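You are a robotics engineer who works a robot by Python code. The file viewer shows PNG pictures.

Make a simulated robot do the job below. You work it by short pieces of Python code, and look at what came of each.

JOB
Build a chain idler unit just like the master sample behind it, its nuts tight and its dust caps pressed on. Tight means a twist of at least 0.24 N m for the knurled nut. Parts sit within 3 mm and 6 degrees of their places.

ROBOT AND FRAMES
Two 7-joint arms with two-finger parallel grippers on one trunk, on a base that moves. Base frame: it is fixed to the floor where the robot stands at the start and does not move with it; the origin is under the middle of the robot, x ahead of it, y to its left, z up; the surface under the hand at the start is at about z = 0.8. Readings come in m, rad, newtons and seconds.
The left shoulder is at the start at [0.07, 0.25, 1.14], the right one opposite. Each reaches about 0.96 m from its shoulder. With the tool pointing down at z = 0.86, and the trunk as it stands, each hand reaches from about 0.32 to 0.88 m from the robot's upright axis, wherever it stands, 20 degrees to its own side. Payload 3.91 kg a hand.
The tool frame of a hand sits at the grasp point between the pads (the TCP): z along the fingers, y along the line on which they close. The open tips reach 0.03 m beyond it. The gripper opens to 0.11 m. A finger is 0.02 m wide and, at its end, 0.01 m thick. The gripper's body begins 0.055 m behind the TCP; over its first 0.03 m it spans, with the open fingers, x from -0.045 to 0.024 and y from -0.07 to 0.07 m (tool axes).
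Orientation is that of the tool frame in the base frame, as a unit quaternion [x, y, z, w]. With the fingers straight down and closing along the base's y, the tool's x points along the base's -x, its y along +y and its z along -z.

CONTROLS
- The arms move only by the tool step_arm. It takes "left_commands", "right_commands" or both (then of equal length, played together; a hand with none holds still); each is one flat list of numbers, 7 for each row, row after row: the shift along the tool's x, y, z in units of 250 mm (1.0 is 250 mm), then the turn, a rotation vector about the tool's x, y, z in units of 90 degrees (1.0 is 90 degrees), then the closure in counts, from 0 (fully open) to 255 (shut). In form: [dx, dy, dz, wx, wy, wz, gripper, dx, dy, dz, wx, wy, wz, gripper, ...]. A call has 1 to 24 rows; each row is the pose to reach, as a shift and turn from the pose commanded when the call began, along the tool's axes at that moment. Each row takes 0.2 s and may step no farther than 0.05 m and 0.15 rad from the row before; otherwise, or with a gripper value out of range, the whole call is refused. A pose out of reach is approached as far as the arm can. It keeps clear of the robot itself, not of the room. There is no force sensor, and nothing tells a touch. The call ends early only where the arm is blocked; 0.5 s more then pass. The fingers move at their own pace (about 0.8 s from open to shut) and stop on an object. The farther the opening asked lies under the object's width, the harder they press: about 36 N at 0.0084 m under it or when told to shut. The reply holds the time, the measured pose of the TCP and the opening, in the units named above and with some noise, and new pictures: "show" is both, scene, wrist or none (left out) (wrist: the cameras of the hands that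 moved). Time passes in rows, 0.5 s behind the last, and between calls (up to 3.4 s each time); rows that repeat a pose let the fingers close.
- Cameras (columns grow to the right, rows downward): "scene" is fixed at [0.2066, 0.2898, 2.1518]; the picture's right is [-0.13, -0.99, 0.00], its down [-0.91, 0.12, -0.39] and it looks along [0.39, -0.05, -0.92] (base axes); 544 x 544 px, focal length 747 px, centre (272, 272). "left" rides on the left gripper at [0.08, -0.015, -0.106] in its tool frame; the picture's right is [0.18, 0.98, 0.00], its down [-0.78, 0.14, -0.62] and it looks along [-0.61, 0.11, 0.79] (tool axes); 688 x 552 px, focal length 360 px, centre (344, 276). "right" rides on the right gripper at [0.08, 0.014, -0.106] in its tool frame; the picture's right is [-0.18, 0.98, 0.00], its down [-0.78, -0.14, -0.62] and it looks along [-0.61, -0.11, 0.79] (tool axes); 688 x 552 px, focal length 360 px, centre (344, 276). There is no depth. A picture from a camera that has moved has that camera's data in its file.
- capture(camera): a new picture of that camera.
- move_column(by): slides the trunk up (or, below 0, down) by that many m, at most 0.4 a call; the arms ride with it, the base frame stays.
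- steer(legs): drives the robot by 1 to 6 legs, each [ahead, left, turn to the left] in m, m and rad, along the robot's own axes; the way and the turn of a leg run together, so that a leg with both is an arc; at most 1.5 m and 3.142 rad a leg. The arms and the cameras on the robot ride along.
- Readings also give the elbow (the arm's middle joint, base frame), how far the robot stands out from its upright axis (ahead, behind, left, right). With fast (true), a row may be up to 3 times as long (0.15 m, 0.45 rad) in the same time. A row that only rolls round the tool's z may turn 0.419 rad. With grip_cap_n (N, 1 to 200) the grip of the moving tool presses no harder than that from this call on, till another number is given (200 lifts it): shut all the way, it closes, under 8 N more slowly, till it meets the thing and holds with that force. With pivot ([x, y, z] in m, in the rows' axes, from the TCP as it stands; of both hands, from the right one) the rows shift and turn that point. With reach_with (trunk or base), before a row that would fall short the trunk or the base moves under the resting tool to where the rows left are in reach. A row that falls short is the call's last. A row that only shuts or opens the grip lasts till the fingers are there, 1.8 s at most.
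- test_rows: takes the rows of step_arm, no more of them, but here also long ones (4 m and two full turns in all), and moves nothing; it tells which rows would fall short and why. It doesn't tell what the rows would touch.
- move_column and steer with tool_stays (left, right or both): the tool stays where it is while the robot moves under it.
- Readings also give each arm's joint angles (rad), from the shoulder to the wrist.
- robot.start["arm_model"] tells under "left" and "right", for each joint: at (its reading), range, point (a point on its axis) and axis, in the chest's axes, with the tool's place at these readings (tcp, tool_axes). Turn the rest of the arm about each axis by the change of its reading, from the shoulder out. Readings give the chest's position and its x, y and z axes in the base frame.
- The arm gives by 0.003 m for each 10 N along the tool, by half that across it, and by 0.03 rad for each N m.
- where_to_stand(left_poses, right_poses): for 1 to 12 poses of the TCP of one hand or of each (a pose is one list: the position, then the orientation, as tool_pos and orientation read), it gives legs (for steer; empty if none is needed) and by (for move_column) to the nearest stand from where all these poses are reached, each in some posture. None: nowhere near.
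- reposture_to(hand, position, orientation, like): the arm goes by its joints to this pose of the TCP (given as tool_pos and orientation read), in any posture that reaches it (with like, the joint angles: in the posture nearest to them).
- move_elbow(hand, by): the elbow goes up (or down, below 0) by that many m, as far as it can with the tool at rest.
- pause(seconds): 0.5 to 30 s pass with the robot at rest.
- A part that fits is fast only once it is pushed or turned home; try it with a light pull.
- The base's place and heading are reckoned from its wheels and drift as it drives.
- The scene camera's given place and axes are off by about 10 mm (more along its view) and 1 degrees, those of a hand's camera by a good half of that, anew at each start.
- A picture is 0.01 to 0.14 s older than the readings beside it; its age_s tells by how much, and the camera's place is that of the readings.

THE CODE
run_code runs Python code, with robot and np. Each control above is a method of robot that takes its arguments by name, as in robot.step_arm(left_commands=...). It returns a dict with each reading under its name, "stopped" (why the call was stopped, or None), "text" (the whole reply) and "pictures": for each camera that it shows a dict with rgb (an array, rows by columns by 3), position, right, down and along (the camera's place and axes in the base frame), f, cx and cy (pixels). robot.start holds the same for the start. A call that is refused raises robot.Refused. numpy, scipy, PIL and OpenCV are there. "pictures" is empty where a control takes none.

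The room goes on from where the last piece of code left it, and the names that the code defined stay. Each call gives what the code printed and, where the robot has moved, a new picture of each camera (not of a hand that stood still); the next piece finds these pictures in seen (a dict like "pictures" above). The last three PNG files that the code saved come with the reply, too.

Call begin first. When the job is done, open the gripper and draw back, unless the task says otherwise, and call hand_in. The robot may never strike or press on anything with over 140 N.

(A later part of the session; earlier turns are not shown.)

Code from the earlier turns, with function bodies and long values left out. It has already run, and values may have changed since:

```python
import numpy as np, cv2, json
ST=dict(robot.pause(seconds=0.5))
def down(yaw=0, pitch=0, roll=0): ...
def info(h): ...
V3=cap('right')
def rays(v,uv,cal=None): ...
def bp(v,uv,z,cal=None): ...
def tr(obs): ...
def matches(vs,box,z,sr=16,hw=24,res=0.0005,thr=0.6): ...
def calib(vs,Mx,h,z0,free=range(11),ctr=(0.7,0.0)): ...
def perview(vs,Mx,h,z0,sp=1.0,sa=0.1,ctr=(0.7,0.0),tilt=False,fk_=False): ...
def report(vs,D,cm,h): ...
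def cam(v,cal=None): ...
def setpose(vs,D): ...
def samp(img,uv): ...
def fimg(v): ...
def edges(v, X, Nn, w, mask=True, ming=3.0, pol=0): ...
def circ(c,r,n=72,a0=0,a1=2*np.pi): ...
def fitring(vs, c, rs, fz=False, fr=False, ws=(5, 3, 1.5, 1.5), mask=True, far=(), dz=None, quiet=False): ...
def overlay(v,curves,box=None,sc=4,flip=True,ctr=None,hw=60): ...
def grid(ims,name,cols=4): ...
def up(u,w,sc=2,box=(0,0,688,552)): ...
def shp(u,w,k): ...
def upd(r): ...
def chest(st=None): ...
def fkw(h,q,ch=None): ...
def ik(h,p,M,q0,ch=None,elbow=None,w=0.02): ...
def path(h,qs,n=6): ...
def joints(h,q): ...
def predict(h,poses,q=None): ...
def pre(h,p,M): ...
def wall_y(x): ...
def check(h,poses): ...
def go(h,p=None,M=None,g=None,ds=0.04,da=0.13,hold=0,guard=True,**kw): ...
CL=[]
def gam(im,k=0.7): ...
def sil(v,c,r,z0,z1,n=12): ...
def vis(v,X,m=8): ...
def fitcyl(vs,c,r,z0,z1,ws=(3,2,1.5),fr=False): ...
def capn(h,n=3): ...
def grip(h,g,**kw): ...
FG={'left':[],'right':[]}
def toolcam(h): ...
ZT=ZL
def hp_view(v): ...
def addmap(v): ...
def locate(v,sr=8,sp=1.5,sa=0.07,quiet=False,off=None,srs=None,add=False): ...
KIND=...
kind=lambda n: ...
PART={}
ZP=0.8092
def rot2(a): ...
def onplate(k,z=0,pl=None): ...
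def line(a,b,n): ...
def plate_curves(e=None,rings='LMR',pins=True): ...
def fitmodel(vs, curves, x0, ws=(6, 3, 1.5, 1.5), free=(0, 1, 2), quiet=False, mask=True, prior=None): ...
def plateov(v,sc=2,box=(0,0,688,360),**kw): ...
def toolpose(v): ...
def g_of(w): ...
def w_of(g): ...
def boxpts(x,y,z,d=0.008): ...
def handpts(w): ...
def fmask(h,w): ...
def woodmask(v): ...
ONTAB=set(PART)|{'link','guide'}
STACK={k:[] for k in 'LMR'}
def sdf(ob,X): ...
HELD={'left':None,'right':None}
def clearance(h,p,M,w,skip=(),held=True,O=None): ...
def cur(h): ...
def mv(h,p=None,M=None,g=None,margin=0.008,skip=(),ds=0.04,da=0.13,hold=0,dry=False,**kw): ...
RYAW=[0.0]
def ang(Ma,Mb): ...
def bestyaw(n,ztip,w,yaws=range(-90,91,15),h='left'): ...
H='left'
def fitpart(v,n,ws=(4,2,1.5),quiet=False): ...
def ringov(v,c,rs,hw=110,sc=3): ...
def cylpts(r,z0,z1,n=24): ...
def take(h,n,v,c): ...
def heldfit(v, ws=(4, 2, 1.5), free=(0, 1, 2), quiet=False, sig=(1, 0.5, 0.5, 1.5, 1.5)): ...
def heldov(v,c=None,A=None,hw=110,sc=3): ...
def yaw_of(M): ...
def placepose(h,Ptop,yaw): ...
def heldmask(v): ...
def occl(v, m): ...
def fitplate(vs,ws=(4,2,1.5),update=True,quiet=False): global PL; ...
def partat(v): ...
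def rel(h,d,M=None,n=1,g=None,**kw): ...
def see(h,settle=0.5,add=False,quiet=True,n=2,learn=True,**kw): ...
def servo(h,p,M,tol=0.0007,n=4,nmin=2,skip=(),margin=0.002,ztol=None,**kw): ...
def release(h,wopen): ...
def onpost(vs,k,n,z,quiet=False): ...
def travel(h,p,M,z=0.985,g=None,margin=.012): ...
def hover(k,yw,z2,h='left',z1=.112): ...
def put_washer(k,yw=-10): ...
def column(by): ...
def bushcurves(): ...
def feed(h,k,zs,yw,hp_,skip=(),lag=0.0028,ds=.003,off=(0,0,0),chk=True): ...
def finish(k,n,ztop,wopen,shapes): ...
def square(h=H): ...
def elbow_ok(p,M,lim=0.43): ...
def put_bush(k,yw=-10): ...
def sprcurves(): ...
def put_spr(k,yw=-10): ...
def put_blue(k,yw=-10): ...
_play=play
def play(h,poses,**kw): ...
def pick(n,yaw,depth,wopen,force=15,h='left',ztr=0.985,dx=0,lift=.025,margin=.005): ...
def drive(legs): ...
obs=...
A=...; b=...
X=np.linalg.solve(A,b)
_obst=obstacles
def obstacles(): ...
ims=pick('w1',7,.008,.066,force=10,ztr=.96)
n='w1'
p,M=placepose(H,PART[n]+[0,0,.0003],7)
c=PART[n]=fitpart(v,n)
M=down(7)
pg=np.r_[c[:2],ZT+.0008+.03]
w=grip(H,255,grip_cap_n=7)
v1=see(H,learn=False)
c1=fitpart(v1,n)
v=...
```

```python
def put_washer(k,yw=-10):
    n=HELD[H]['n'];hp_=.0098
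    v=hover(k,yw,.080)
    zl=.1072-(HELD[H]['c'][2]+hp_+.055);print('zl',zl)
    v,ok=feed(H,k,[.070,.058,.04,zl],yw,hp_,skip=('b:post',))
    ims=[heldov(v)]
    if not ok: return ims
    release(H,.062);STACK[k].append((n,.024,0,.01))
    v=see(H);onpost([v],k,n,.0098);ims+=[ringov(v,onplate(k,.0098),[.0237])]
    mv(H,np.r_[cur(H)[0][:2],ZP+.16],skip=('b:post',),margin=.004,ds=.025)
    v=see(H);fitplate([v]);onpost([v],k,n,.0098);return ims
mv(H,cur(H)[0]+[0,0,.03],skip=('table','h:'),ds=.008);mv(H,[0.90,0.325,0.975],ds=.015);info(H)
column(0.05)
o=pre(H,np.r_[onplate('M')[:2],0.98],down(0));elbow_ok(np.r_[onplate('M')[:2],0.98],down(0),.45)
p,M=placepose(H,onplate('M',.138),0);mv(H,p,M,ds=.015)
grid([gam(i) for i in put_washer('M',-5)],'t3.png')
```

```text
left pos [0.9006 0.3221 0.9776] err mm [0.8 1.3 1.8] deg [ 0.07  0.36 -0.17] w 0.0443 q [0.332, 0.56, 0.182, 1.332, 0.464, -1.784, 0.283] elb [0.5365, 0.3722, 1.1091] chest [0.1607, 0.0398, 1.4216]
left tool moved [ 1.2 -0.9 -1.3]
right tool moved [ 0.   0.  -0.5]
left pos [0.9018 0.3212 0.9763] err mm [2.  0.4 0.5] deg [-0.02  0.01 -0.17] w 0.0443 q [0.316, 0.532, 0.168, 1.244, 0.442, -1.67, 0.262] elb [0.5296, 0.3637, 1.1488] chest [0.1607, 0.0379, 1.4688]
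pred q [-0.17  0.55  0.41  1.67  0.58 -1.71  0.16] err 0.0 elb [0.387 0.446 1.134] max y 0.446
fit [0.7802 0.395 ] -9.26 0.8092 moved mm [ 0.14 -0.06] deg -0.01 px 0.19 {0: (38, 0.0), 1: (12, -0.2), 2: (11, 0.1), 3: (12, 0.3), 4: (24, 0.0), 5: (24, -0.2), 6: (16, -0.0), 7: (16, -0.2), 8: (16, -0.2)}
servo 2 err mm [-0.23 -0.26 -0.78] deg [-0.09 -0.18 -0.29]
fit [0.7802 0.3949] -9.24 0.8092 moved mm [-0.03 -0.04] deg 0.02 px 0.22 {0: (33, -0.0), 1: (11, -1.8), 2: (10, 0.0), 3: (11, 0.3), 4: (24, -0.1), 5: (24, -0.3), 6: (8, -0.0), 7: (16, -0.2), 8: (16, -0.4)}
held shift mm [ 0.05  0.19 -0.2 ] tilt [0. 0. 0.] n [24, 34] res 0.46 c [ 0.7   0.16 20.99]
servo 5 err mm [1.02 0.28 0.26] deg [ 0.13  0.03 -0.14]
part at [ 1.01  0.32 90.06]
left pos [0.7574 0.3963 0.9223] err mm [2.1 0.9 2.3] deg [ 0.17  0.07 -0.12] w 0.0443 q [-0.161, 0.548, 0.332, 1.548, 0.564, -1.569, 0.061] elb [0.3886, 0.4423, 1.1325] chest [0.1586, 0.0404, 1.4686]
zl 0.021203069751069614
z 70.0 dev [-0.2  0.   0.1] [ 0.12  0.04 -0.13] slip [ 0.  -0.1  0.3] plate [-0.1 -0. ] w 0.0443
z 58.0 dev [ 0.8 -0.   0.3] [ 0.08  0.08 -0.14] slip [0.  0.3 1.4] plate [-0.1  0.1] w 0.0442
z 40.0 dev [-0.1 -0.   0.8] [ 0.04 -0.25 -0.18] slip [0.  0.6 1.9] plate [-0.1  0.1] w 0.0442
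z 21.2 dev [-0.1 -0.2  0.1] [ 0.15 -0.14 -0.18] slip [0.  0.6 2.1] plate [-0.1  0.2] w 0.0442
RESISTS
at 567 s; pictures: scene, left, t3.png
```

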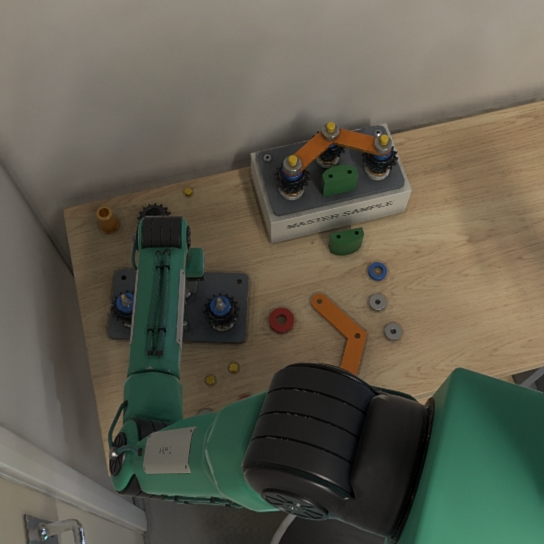

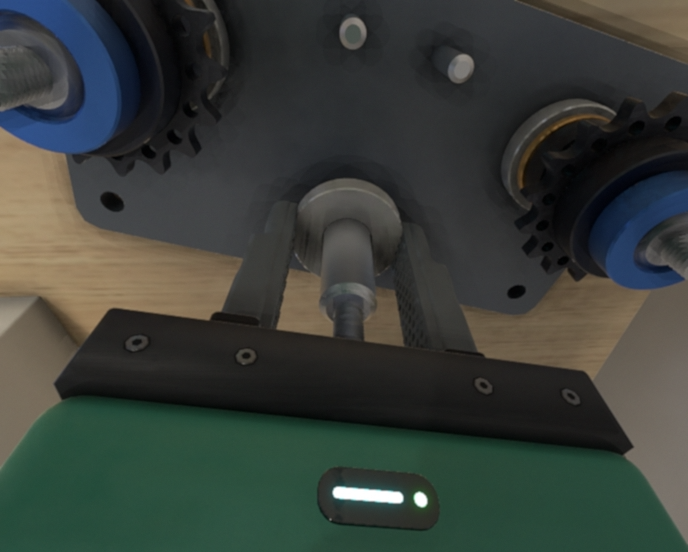

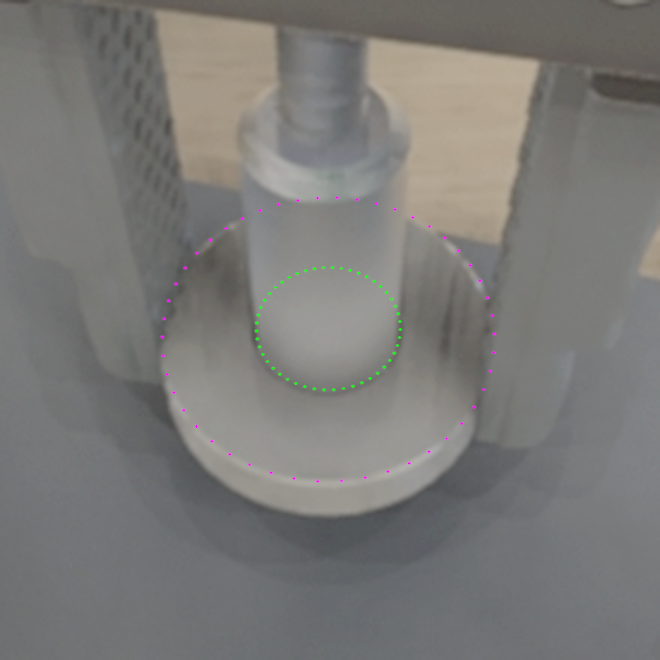

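```python
k='M';n='w1'
release(H,.062);STACK[k].append((n,.024,0,.01))
v=see(H);onpost([v],k,n,.0098);ims=[gam(ringov(v,onplate(k,.0098),[.0237]))]
mv(H,np.r_[cur(H)[0][:2],ZP+.16],skip=('b:post',),margin=.004,ds=.025)
v=see(H);fitplate([v]);onpost([v],k,n,.0098)
mv(H,[0.86,0.44,0.97],down(7));info(H)
column(-0.09)
bestyaw('bush1',ZT+.028,.052,(0,7,15,30))
pre(H,[0.9224,0.5304,0.855],down(7));pre(H,[0.9224,0.5304,0.94],down(7))
grid(ims,'t4.png')
```

```text
w1 on M top at mm 10.1 expected 9.799999999999999
fit [0.7803 0.3949] -9.25 0.8092 moved mm [0.1 0. ] deg -0.01 px 0.2 {0: (58, -0.1), 1: (10, 1.4), 2: (11, -0.0), 3: (12, 0.3), 4: (24, -0.1), 5: (24, -0.1), 6: (3, -0.2), 7: (16, -0.2), 8: (16, -0.3)}
w1 on M top at mm 11.4 expected 9.799999999999999
left pos [0.8632 0.4371 0.973 ] err mm [ 2.3 -0.7  3.4] deg [-0.03 -0.09 -0.32] w 0.0624 q [0.129, 0.654, 0.316, 1.26, 0.567, -1.62, 0.131] elb [0.4884, 0.4362, 1.1611] chest [0.1601, 0.0396, 1.468]
left tool moved [-0.2  0.1  0.4]
right tool moved [-0.3 -1.3  2.1]
left pos [0.863  0.4372 0.9734] err mm [ 2.1 -0.6  3.8] deg [-0.03 -0.09 -0.32] w 0.0624 q [0.141, 0.709, 0.375, 1.428, 0.604, -1.824, 0.175] elb [0.4947, 0.449, 1.0879] chest [0.1599, 0.0395, 1.3792]
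0 [(0.0168, 'f:spr1'), (0.0186, 'b:backwall'), (0.0642, 'f:backwall')]
7 [(0.0166, 'f:spr1'), (0.0249, 'b:backwall'), (0.0683, 'b:leftwall')]
15 [(0.0178, 'f:spr1'), (0.0185, 'b:backwall'), (0.0627, 'b:leftwall')]
30 [(0.0026, 'b:backwall'), (0.0241, 'f:spr1'), (0.0537, 'f:backwall')]
pred q [ 0.46  0.76  0.23  0.64  0.53 -1.39 -0.15] err 0.0 elb [0.578 0.423 1.13 ] max y 0.446
pred q [ 0.38  0.81  0.28  0.91  0.58 -1.61 -0.07] err 0.0 elb [0.561 0.45  1.134] max y 0.452
at 575 s; pictures: scene, left, t4.png
```

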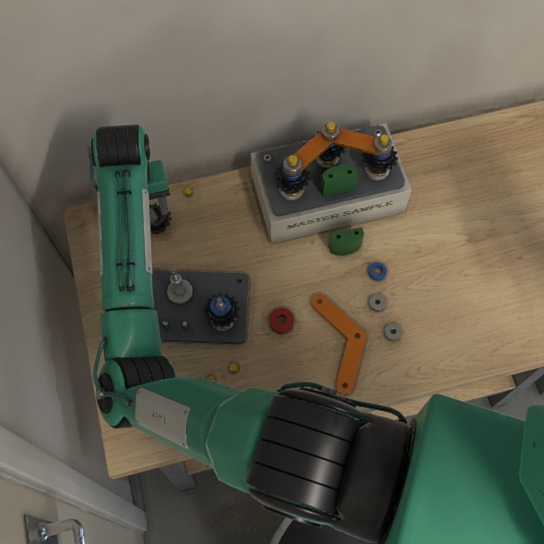

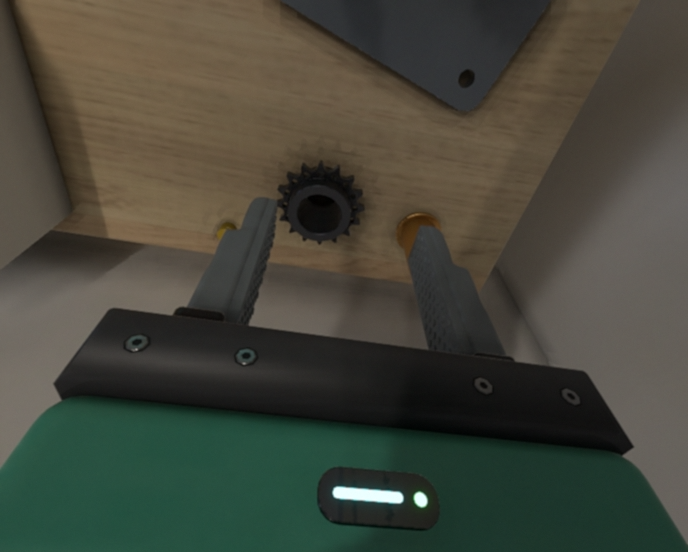

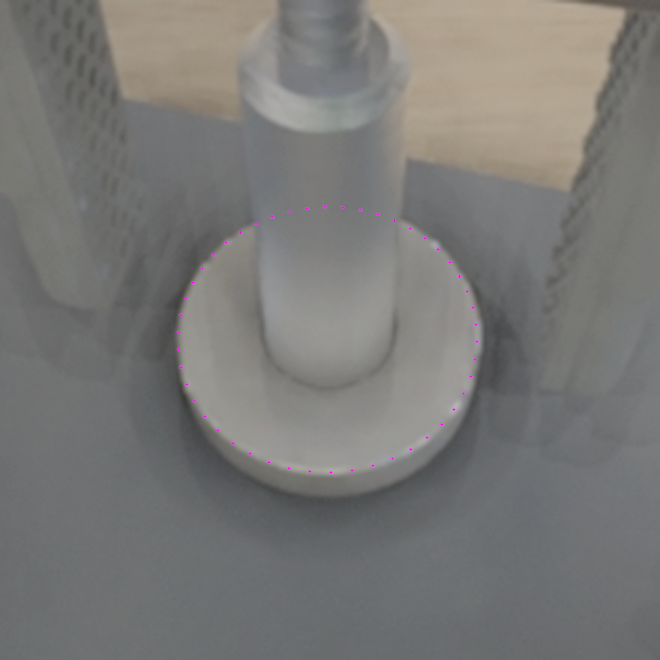

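```python
upd(robot.move_elbow(hand='left',by=-0.015));info(H)
mv(H,[0.90,0.51,0.95],down(7))
ims=pick('bush1',7,.025,.052,force=12,ztr=.94,lift=.03);grid(ims,'t5.png')
mv(H,[0.90,0.50,0.95],ds=.02);info(H)
```

```text
left pos [0.8626 0.4388 0.9724] err mm [1.7 1.  2.8] deg [-0.03 -0.09 -0.32] w 0.0624 q [0.18, 0.639, 0.447, 1.424, 0.496, -1.864, 0.099] elb [0.5004, 0.4235, 1.0736] chest [0.1598, 0.0397, 1.3793]
clear [(0.0166, 'f:spr1'), (0.0249, 'b:backwall'), (0.0683, 'b:leftwall')]
fit [0.9225 0.5305] 0.0 0.8503 moved mm [0.03 0.06] deg 0.0 px 0.15 {0: (55, -0.0), 1: (72, 0.2)}
servo 4 err mm [ 0.25 -0.25  0.15] deg [0.18 0.03 0.16]
fit [0.9222 0.5301] 0.0 0.8503 moved mm [-0.26 -0.44] deg 0.0 px 0.18 {0: (49, 0.1), 1: (68, 0.1)}
w 0.0311 0.0311 in tool [0.6  0.04 5.79] tilt [ 0.17 -0.02]
held shift mm [ 0.   -0.    0.02] tilt [0. 0. 0.] n [48, 68] res 0.26 c [0.6  0.04 5.81]
left pos [0.9269 0.5261 0.8919] err mm [2.8 0.3 2.6] deg [-0.13 -0.12  0.01] w 0.0311 q [0.422, 0.744, 0.333, 0.787, 0.468, -1.515, -0.138] elb [0.5696, 0.4256, 1.125] chest [0.1596, 0.0409, 1.3798]
left pos [0.9031 0.4945 0.951 ] err mm [ 2.2 -0.9  1.9] deg [-0.13 -0.12  0.12] w 0.0311 q [0.288, 0.724, 0.403, 1.131, 0.501, -1.728, -0.017] elb [0.5353, 0.4369, 1.1033] chest [0.1591, 0.0407, 1.3798]
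at 596 s; pictures: scene, left, t5.png
```

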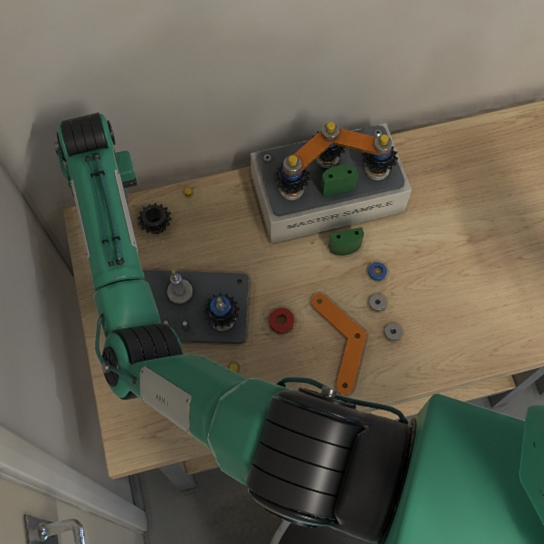

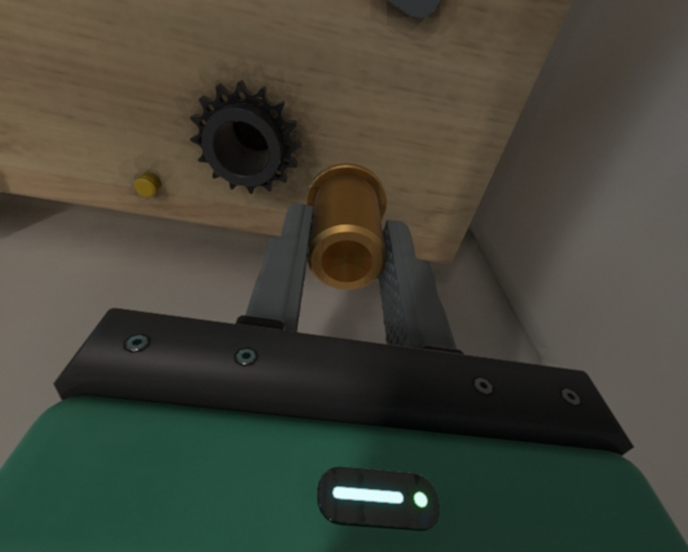

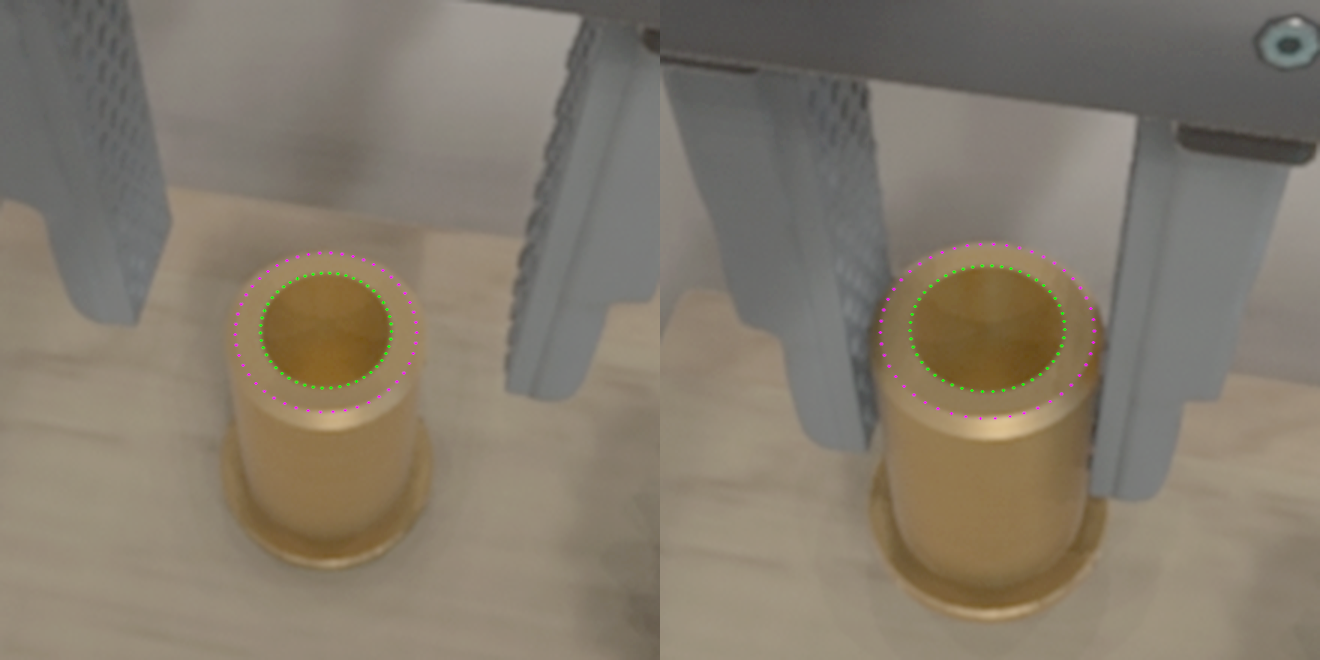

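```python
def play(h,poses,**kw):
    ok=_play(h,poses,**kw)
    Hd=HELD[h]
    if Hd is not None and poses[-1][2]==255:
        Hd.setdefault('w0',ST[h+'_grip_width'])
        if abs(ST[h+'_grip_width']-Hd['w0'])>0.004: raise RuntimeError('grip changed %s -> %s'%(Hd['w0'],ST[h+'_grip_width']))
    return ok
def feed(h,k,zs,yw,hp_,skip=(),lag=0.0028,ds=.003,off=(0,0,0),chk=True):
    for z in zs:
        p,M=placepose(h,onplate(k,z+hp_)+off,yw);mv(h,p,M,ds=ds,skip=('h:',)+tuple(skip),margin=.001)
        v=see(h,learn=False);c,A=heldfit(v,quiet=True,free=(1,2),sig=(1,1,3,1,1)) if chk else (HELD[h]['c'],0);pl=fitplate([v],update=False,quiet=True)
        print('z',round(z*1000,1),'dev',(v['dev'][0]*1000).round(1),v['dev'][1].round(2),'slip',((c-HELD[h]['c'])*1000).round(1),'plate',((onplate(k,pl=pl)-onplate(k))[:2]*1000).round(1),'w',v['w'])
        if v['dev'][0][2]>lag or (c-HELD[h]['c'])[2]<-.0025: print('RESISTS');return v,False
    return v,True
mv(H,[0.87,0.43,0.96],ds=.02);column(0.09)
elbow_ok(np.r_[onplate('M')[:2],1.0],down(0),.45)
mv(H,[0.85,0.41,1.0],down(3),ds=.02)
grid([gam(i) for i in put_bush('M',0)],'t6.png')
```

```text
left tool moved [1.1 0.2 0.7]
right tool moved [ 1.1  0.3 -0.7]
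left pos [0.8722 0.4235 0.964 ] err mm [ 1.3 -1.9  4.9] deg [-0.13 -0.12  0.01] w 0.0311 q [0.202, 0.571, 0.374, 1.215, 0.435, -1.639, 0.072] elb [0.4989, 0.4001, 1.1485] chest [0.1597, 0.0387, 1.4703]
fit [0.7803 0.395 ] -9.21 0.8092 moved mm [0.07 0.02] deg 0.04 px 0.2 {0: (41, -0.1), 1: (15, 0.9), 2: (11, -0.5), 3: (14, 0.2), 4: (24, 0.0), 5: (24, -0.1), 7: (16, -0.2), 8: (16, -0.3)}
servo 3 err mm [0.86 0.01 0.02] deg [-0.2   0.15  0.04]
fit [0.7803 0.395 ] -9.24 0.8092 moved mm [-0.09  0.03] deg -0.04 px 0.2 {0: (42, -0.1), 1: (11, 1.2), 2: (11, -0.3), 3: (13, -0.0), 4: (24, 0.0), 5: (24, -0.2), 7: (16, -0.2), 8: (16, -0.2)}
held shift mm [-0.16  0.03  0.36] tilt [0. 0. 0.] n [48, 69, 53] res 0.32 c [0.44 0.07 6.15]
servo 4 err mm [ 0.02 -0.25  0.84] deg [ 0.14 -0.23  0.04]
part at [  0.04  -0.24 133.44]
left pos [0.7563 0.396  0.9509] err mm [ 1.8 -1.7  6.3] deg [ 0.21 -0.15  0.09] w 0.0311 q [-0.126, 0.461, 0.445, 1.616, 0.469, -1.682, 0.068] elb [0.3835, 0.414, 1.1168] chest [0.1594, 0.039, 1.4699]
z 70.0 dev [-0.3 -0.  -0.5] [ 0.13 -0.24  0.04] slip [0.  0.  0.2] plate [-0.1  0. ] w 0.0311
z 56.0 dev [-0.1  0.3 -0.3] [-0.05 -0.1   0.03] slip [0.  0.  0.2] plate [-0.2  0. ] w 0.0311
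z 35.0 dev [1.2 0.4 1.1] [ 0.02 -0.06  0.04] slip [0.  0.2 1.5] plate [-0.1  0.1] w 0.0305
z 10.5 dev [1.8 0.4 1.1] [-0.09 -0.28  0.08] slip [0.  0.4 4. ] plate [-0.2 -0. ] w 0.0293
bush1 on M top at mm 63.4 expected 62.8
fit [0.7801 0.395 ] -9.21 0.8092 moved mm [-0.13 -0.02] deg 0.03 px 0.24 {0: (49, 0.1), 1: (14, -1.9), 2: (11, -0.1), 3: (13, 0.1), 4: (24, -0.1), 5: (24, -0.3), 7: (16, -0.1), 8: (16, -0.3)}
bush1 on M top at mm 63.7 expected 62.8
at 623 s; pictures: scene, left, t6.png
```

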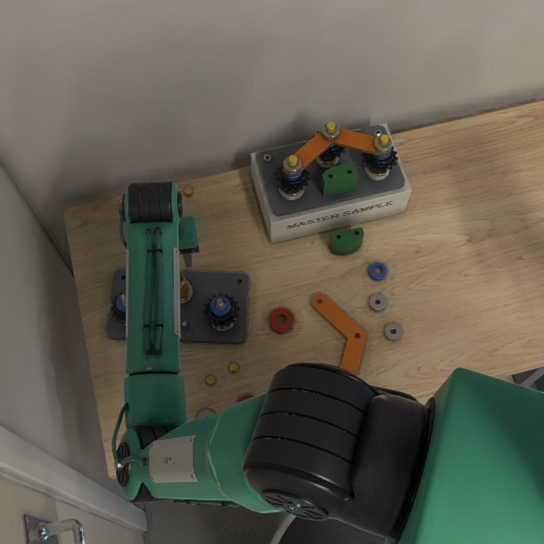

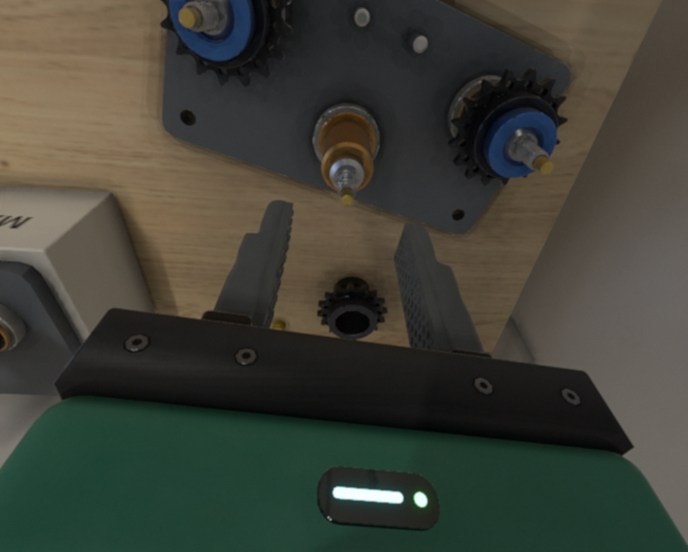

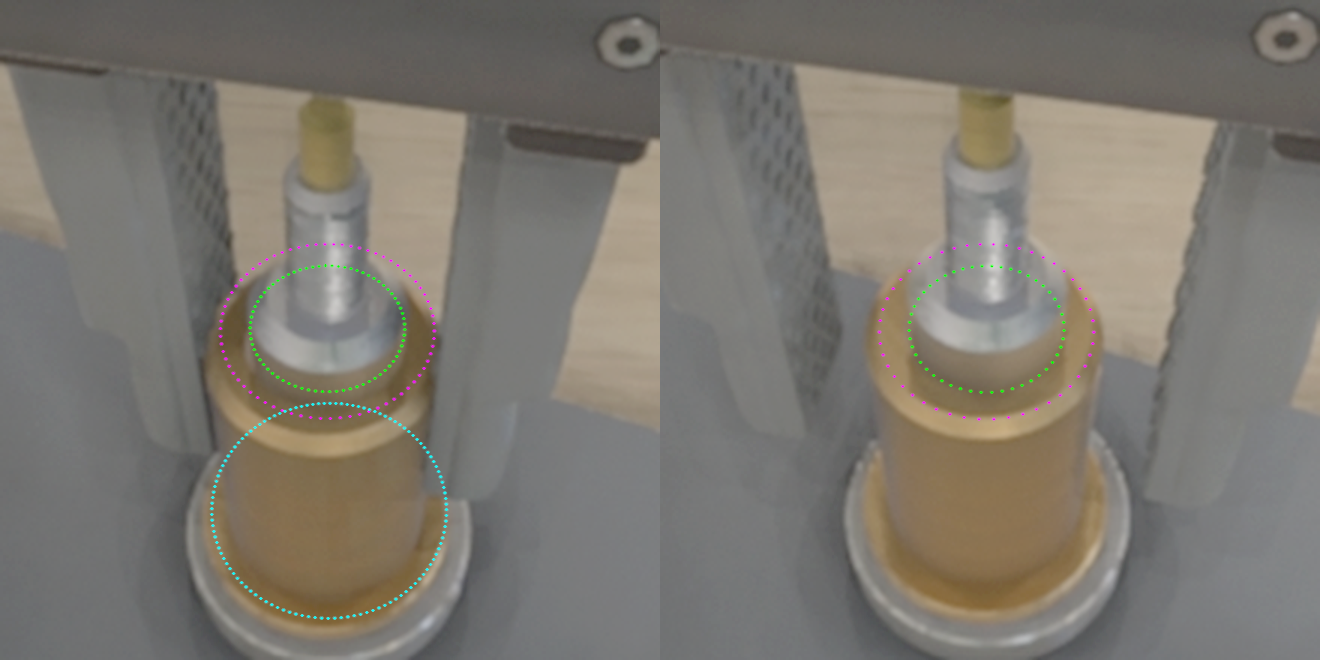

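```python
mv(H,[0.87,0.425,0.97],down(7));column(-0.035)
ims=pick('spr1',7,.0098,.064,force=20,ztr=.94,lift=.03)
mv(H,[0.89,0.43,0.96],ds=.02);column(0.035)
elbow_ok(np.r_[onplate('M')[:2],1.0],down(0),.45)
mv(H,[0.85,0.41,1.005],down(3),ds=.02)
ims+=put_spr('M',0);grid(ims,'t7.png',3)
```

```text
left tool moved [ 2.  -0.5  0. ]
right tool moved [ 0.5 -0.4  0.4]
left pos [0.8725 0.42   0.9737] err mm [ 2.2 -3.6  6.8] deg [-0.12  0.27  0.03] w 0.0484 q [0.202, 0.59, 0.393, 1.318, 0.452, -1.749, 0.093] elb [0.501, 0.4064, 1.1176] chest [0.1587, 0.0384, 1.4355]
clear [(0.0513, 'b:backwall'), (0.0558, 'f:cap1'), (0.0608, 'b:postMt')]
fit [0.9081 0.4359] 0.0 0.84479 moved mm [ 0.01 -0.07] deg 0.0 px 0.24 {0: (67, -0.1), 1: (72, -0.0)}
servo 6 err mm [0.5  0.03 0.18] deg [-0.11  0.13  0.11]
fit [0.9079 0.4356] 0.0 0.84479 moved mm [-0.23 -0.31] deg 0.0 px 0.2 {0: (47, -0.0), 1: (72, 0.2)}
w 0.0451 0.0451 in tool [ 0.36 -0.07 20.22] tilt [ 0.09 -0.12]
held shift mm [0.   0.03 0.04] tilt [0. 0. 0.] n [47, 72] res 0.29 c [ 0.36 -0.04 20.26]
left pos [0.9086 0.4317 0.9009] err mm [-0.9 -3.6  5.7] deg [ 0.04  0.06 -0.03] w 0.0451 q [0.339, 0.59, 0.309, 0.967, 0.41, -1.515, 0.016] elb [0.5367, 0.3847, 1.1334] chest [0.1608, 0.0391, 1.4364]
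left tool moved [ 0.4 -0.6 -0.5]
right tool moved [-0.4  0.5 -0.8]
left pos [0.8923 0.4266 0.961 ] err mm [ 0.8 -3.   5.7] deg [ 0.04  0.06 -0.03] w 0.0451 q [0.264, 0.585, 0.346, 1.131, 0.426, -1.609, 0.056] elb [0.5194, 0.3917, 1.1576] chest [0.1618, 0.0393, 1.4715]
held shift mm [-0.09 -0.05  0.  ] tilt [-0.03 -0.52  0.  ] n [45, 65, 24] res 0.29 c [ 0.27 -0.12 20.22]
fit [0.7803 0.395 ] -9.18 0.8092 moved mm [0.2  0.03] deg 0.03 px 0.18 {0: (27, -0.5), 1: (19, 0.8), 2: (11, -0.2), 3: (14, 0.1), 4: (24, 0.0), 5: (24, -0.0), 7: (16, -0.2), 8: (16, -0.3)}
servo 4 err mm [0.34 0.43 1.02] deg [ 0.05 -0.06  0.08]
fit [0.7802 0.395 ] -9.21 0.8092 moved mm [-0.08  0.02] deg -0.03 px 0.18 {0: (27, -0.1), 1: (4, -0.4), 2: (11, -0.4), 3: (13, 0.1), 4: (24, 0.0), 5: (24, -0.1), 7: (16, -0.2), 8: (16, -0.3)}
held shift mm [-0.11 -0.05  0.02] tilt [0. 0. 0.] n [46, 69, 24] res 0.37 c [ 0.26 -0.12 20.24]
servo 5 err mm [0.45 0.12 0.36] deg [0.02 0.11 0.08]
part at [  0.41   0.13 116.86]
left pos [0.757  0.3969 0.9472] err mm [ 1.8 -3.5  6.6] deg [0.01 0.28 0.35] w 0.0451 q [-0.124, 0.461, 0.443, 1.609, 0.473, -1.681, 0.068] elb [0.385, 0.4156, 1.1171] chest [0.1598, 0.0389, 1.4695]
z 61.0 dev [ 0.3  0.4 -0.6] [0.03 0.05 0.09] slip [ 0.  -0.2 -0.5] plate [-0.1 -0. ] w 0.0451
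z 52.0 dev [ 0.1 -0.  -1.2] [0.03 0.08 0.08] slip [ 0.  -0.  -0.1] plate [-0.1  0.1] w 0.0451
z 35.0 dev [-0.5 -0.  -0.4] [-0.02 -0.25 -0.42] slip [ 0.  0. -0.] plate [-0.1  0. ] w 0.0451
z 14.5 dev [-0.4 -0.3 -0.1] [-0.02 -0.24 -0.41] slip [ 0.  -0.1 -0.1] plate [-0.2 -0. ] w 0.0451
spr1 on M top at mm 61.2 expected 60.699999999999996
fit [0.7801 0.395 ] -9.25 0.8092 moved mm [-0.12  0.  ] deg -0.04 px 0.22 {0: (36, 0.1), 1: (10, -1.8), 2: (11, -0.0), 3: (12, 0.2), 4: (24, -0.0), 5: (24, -0.3), 7: (16, -0.2), 8: (16, -0.2)}
spr1 on M top at mm 62.0 expected 60.699999999999996
at 673 s; pictures: scene, left, t7.png
```

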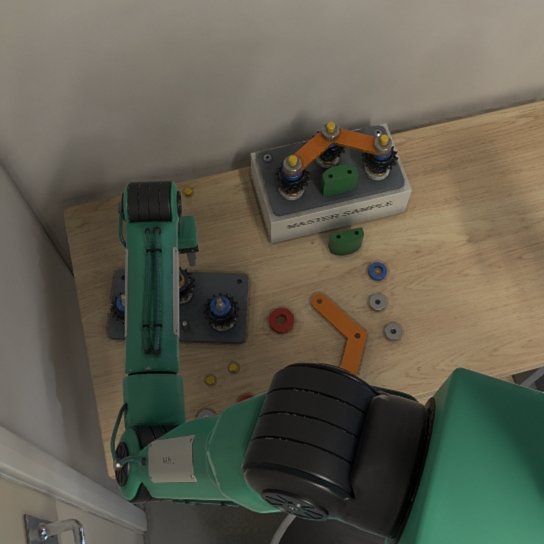

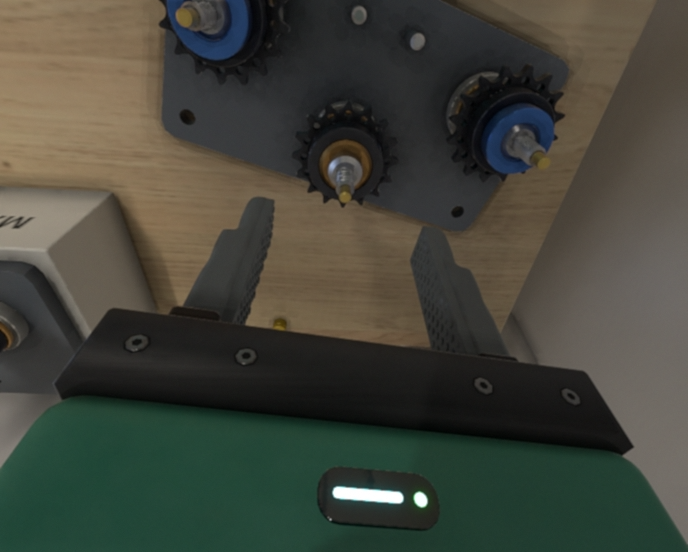

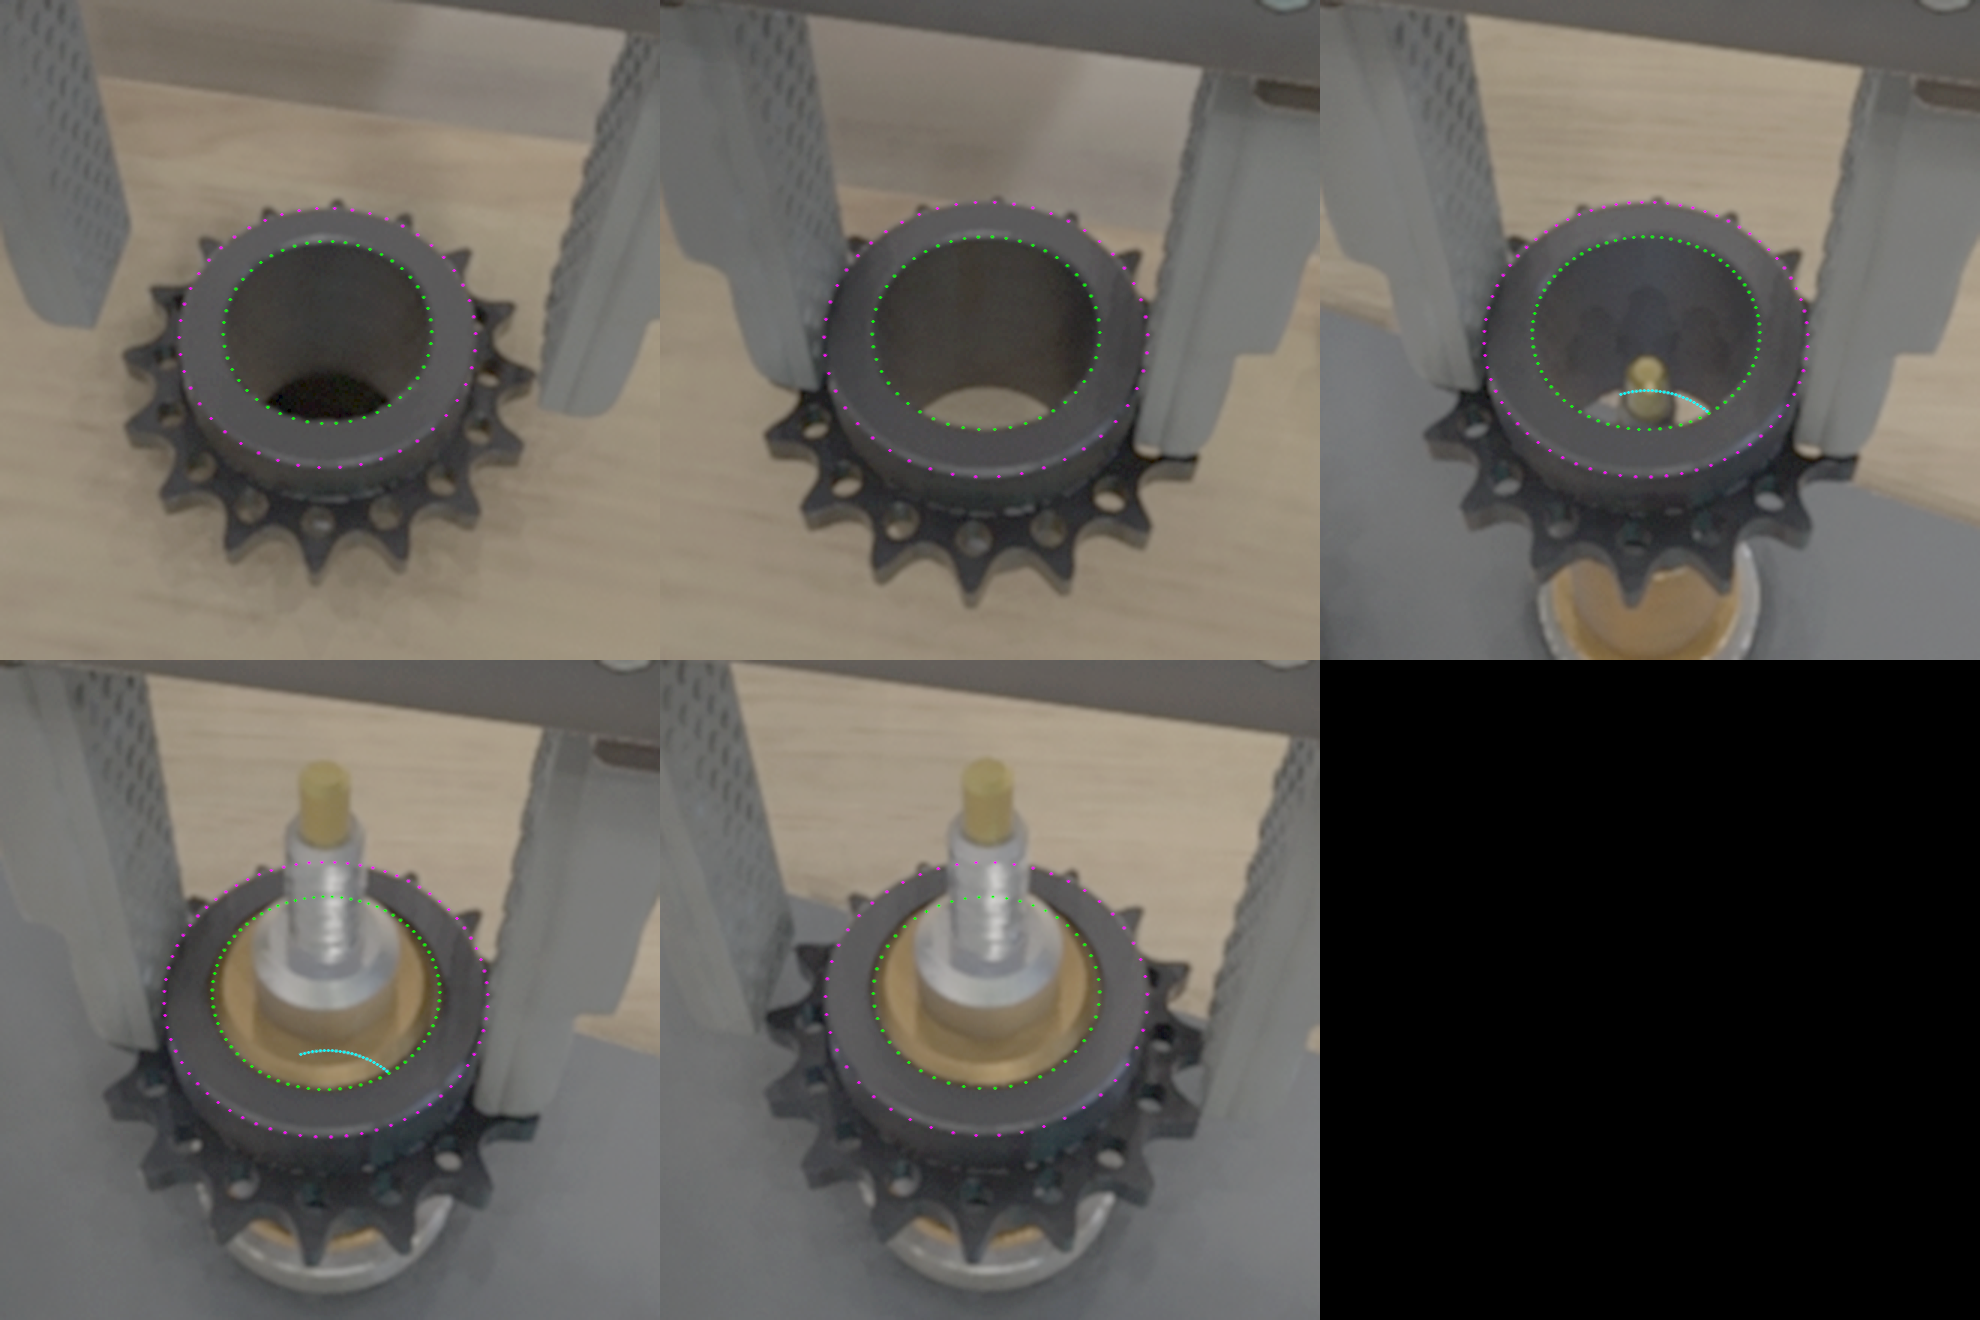

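```python
KIND['cap'].update(h=.0127,rs=(.0070,),far=(1,),r=.0073)
for n in('cap1','cap2','cap3'): PART[n][2]=ZT+.0127
n='cap1';M=down(7,12);c=PART[n]
def tipto(T,M): return np.array(T)-M[:,2]*.03
pg=tipto([c[0]+.002,c[1],ZT+.0032],M);print(clearance(H,pg,M,.032,skip=('table',n)))
mv(H,[0.87,0.39,0.97],M,g=g_of(.032));column(-0.07);pre(H,pg,M)
mv(H,pg+[-.01,0,.05],M);v=see(H,add=True);PART[n]=c=fitpart(v,n)
mv(H,pg+[0,0,.018],M,ds=.015);v2=see(H,add=True);PART[n]=c=fitpart(v2,n)
fitring([v,v2],c,[.007],far=(1,),ws=(2,1.5));info(H)
grid([gam(ringov(u,c,[.007],hw=55,sc=6)) for u in(v,v2)],'u1.png')
```

```text
[(0.022, 'b:backwall'), (0.0387, 'f:backwall'), (0.0515, 'b:plinth')]
left tool moved [0.3 0.5 0.3]
right tool moved [-1.4  1.9  2.1]
left pos [0.8712 0.3886 0.9727] err mm [ 0.3 -2.1  8.6] deg [-0.13  0.13 -0.04] w 0.0328 q [0.124, 0.524, 0.431, 1.559, 0.401, -1.674, 0.161] elb [0.4692, 0.3959, 1.0648] chest [0.1602, 0.0394, 1.4023]
pred q [ 0.47  0.48  0.25  0.78  0.28 -1.19  0.06] err 0.0 elb [0.57  0.331 1.099] max y 0.384
fit [0.9733 0.3665] 0.0 0.80999 moved mm [-0.09  0.02] deg 0.0 px 0.15 {0: (38, -0.0)}
fit [0.9734 0.3666] 0.0 0.80999 moved mm [0.06 0.13] deg 0.0 px 0.26 {0: (38, -0.1)}
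c [0.9727 0.3663 0.8102] h mm 12.92 dia mm [14.66] n 79 med px 0.22
left pos [0.9705 0.363  0.8494] err mm [-1.6 -1.6  9.3] deg [ 0.11  0.23 -0.25] w 0.0328 q [0.447, 0.496, 0.246, 0.878, 0.298, -1.255, 0.079] elb [0.5618, 0.3368, 1.0947] chest [0.1609, 0.0378, 1.4014]
at 679 s; pictures: scene, left, u1.png
```

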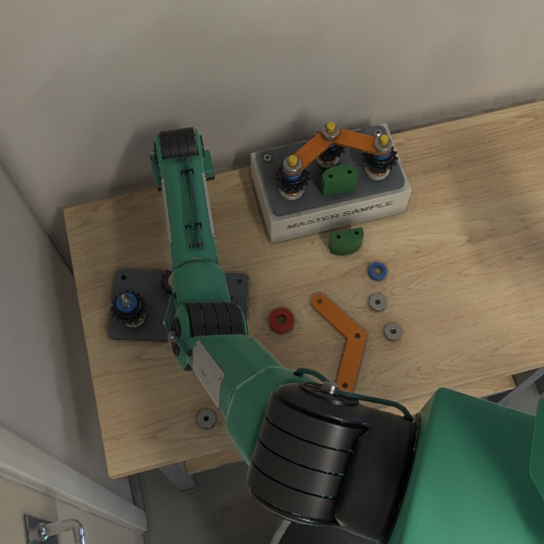

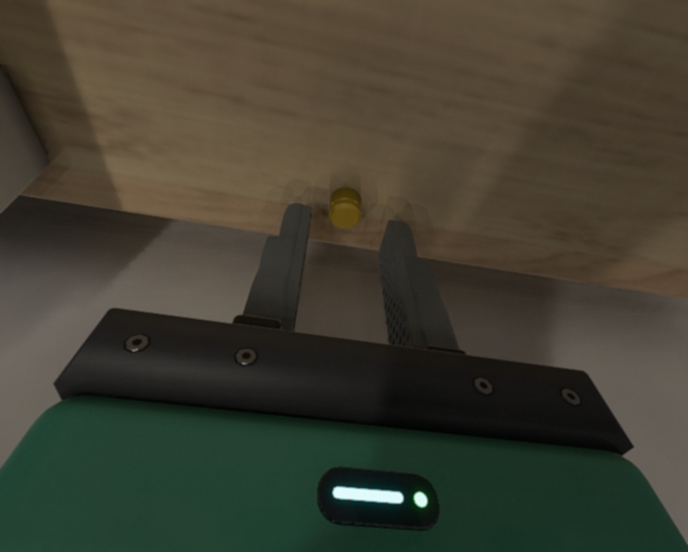

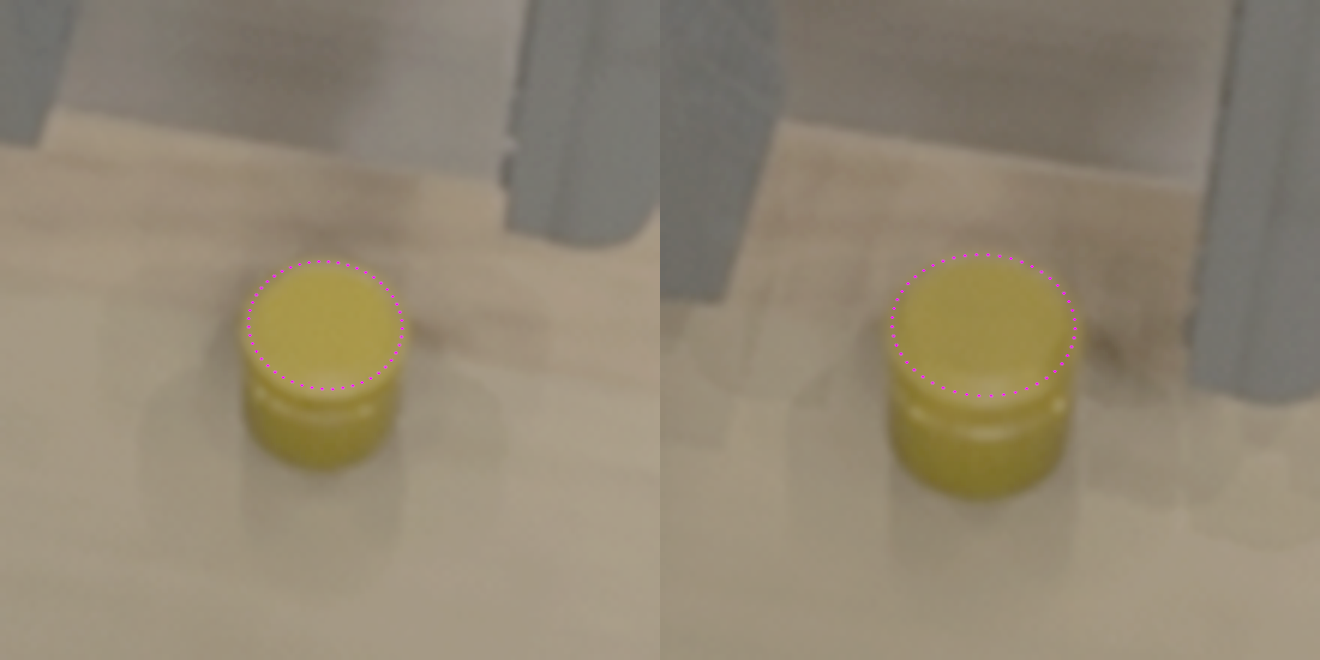

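```python
KIND['cap'].update(h=.013,rs=(.0073,),r=.0075)
for m_ in('cap1','cap2','cap3'): PART[m_][2]=ZT+.013
def capcurves(): return [(circ([0,0,0],.0073,48),1),(circ([0,0,-.0127],.0074,48),-1)]
_fitpart=fitpart
def fitpart(v,n,ws=(4,2,1.5),quiet=False):
    if n[:3]!='cap': return _fitpart(v,n,ws,quiet)
    x=fitmodel([v],capcurves(),[*PART[n][:2],0,PART[n][2]],ws=(3,2,1.5),free=(0,1),quiet=quiet);return np.array([x[0],x[1],x[3]])
PART[n]=c=fitpart(v2,n);pg=tipto([c[0]+.002,c[1],ZT+.0032],M)
mv(H,pg+[0,0,.005],M,skip=('table',),margin=.003,ds=.008);see(H)
v=servo(H,pg,M,tol=.0009,ztol=.0006,n=6,nmin=1,margin=.002,ds=.004,skip=('table',))
w=grip(H,255,grip_cap_n=5);v1=see(H,learn=False);c1=fitpart(v1,n);take(H,n,v1,c1);HELD[H]['curves']=capcurves();print(w,HELD[H]['c']*1000)
mv(H,cur(H)[0]+[-.002,0,.005],skip=('table','h:'),margin=.001,ds=.003)
for i in range(2):
    v=see(H,settle=2);print(v['w'],end=' ');heldfit(v,free=(1,2),sig=(1,1,3,1,1))
grid([gam(heldov(u,hw=55,sc=6)) for u in (v1,v)],'u2.png')
```

```text
fit [0.9732 0.3665] 0.0 0.81029 moved mm [-0.14 -0.08] deg 0.0 px 0.22 {0: (25, 0.6), 1: (23, 0.1)}
servo 6 err mm [ 0.2  -0.35 -0.14] deg [-0.08 -0.07 -0.01]
fit [0.9737 0.3662] 0.0 0.81029 moved mm [ 0.48 -0.32] deg 0.0 px 0.12 {0: (8, 1.0), 1: (13, 0.1)}
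0.0144 [-0.1743  0.0218 19.8381]
0.0145 held shift mm [ 0.   -0.2   0.63] tilt [0. 0. 0.] n [9, 13] res 0.49 c [-0.17 -0.17 20.46]
0.0145 held shift mm [ 0.   -0.18  0.63] tilt [0. 0. 0.] n [9, 13] res 0.4 c [-0.17 -0.15 20.47]
at 694 s; pictures: scene, left, u2.png
```

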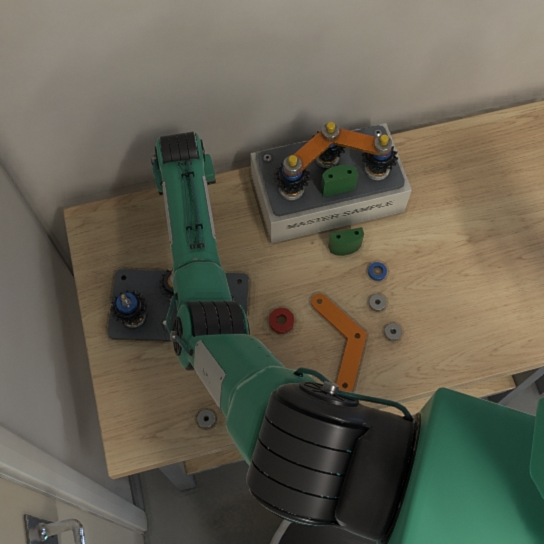

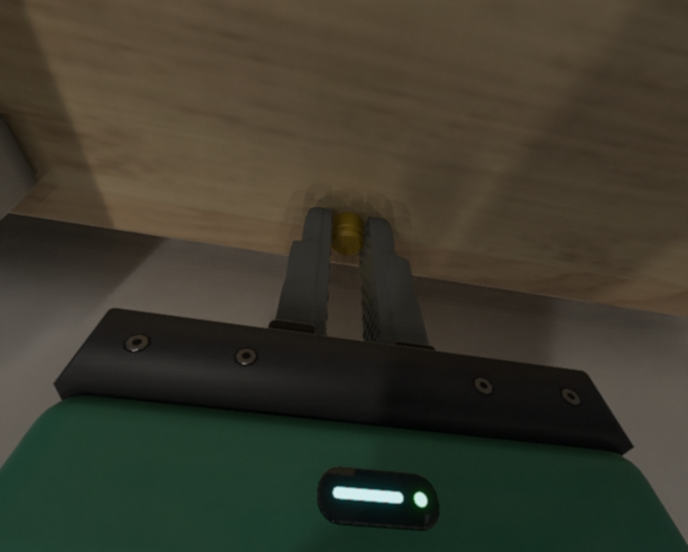

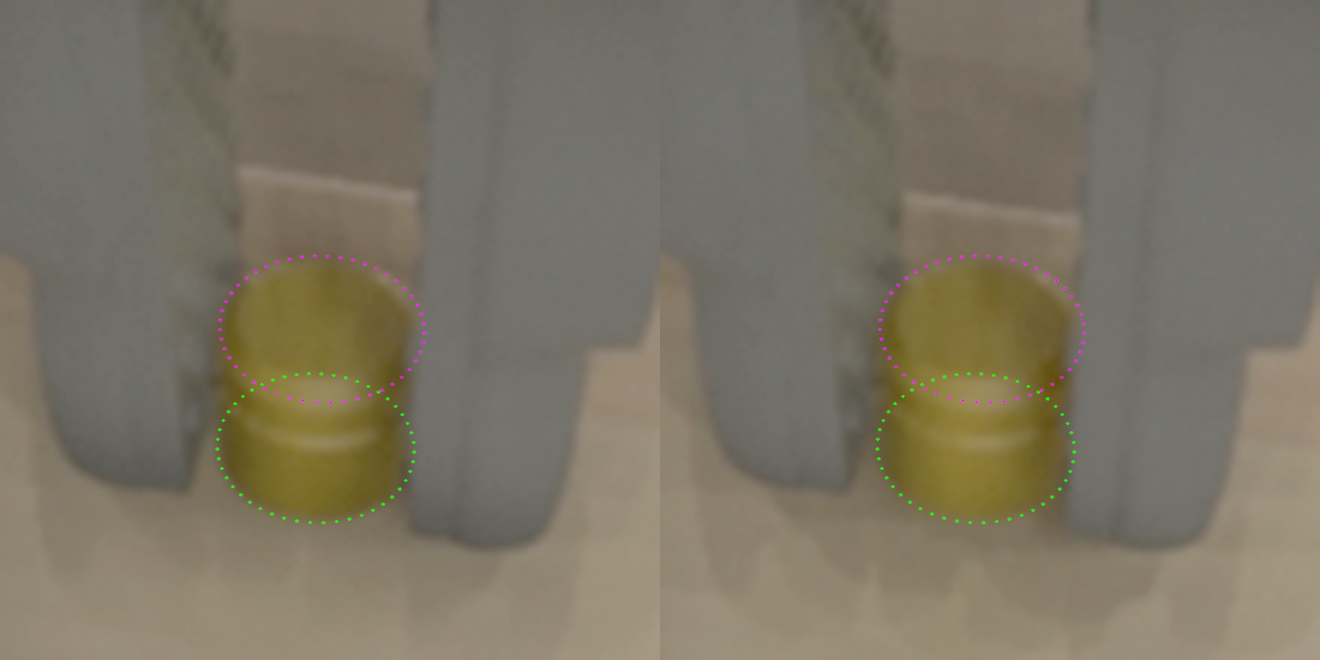

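```python
mv(H,cur(H)[0]+[-.03,0,.04],skip=('table',),ds=.012);mv(H,[0.86,0.33,0.96],ds=.025);column(0.06)
T=np.array([0.745,0.205,ZT+.013]);p,M=placepose(H,T,7)
mv(H,np.r_[p[:2],0.96],M,ds=.025);mv(H,p+[0,0,.02],ds=.025);see(H);mv(H,p+[0,0,.005],ds=.008,skip=('table',));see(H);see(H)
v=servo(H,p+[0,0,.0003],M,tol=.002,ztol=.0006,nmin=1,ds=.002,skip=('table',))
release(H,.032);PART[n]=partc=v['tp'][0]*0+T;ONTAB.add(n)
mv(H,cur(H)[0]+[0,0,.04],skip=('table',),margin=.003,ds=.015);v=see(H);PART[n]=fitpart(v,n)
grid([gam(ringov(v,PART[n],[.0073],hw=55,sc=6))],'u3.png');mv(H,[0.76,0.24,1.0],down(0,10));info(H)
```

```text
left tool moved [-0.2  0.9 -1.2]
right tool moved [-0.4  0.2 -0.3]
left pos [0.8597 0.3255 0.9618] err mm [-1.3 -2.8  8. ] deg [-0.03  0.19 -0.06] w 0.0144 q [0.11, 0.414, 0.326, 1.517, 0.309, -1.55, 0.236] elb [0.4532, 0.3598, 1.0998] chest [0.1589, 0.0397, 1.4602]
servo 1 err mm [-0.22 -1.86 -0.4 ] deg [ 0.06 -0.09 -0.02]
fit [0.7447 0.2032] 0.0 0.81029 moved mm [-0.35 -1.75] deg 0.0 px 0.27 {0: (25, 0.6), 1: (23, 0.1)}
left pos [0.7596 0.2378 1.004 ] err mm [-2.9 -0.8 10.8] deg [ 0.03 -0.   -0.04] w 0.0324 q [-0.037, 0.312, 0.239, 1.909, 0.278, -1.758, 0.312] elb [0.3873, 0.3458, 1.0828] chest [0.1596, 0.0386, 1.46]
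at 710 s; pictures: scene, left, u3.png
```

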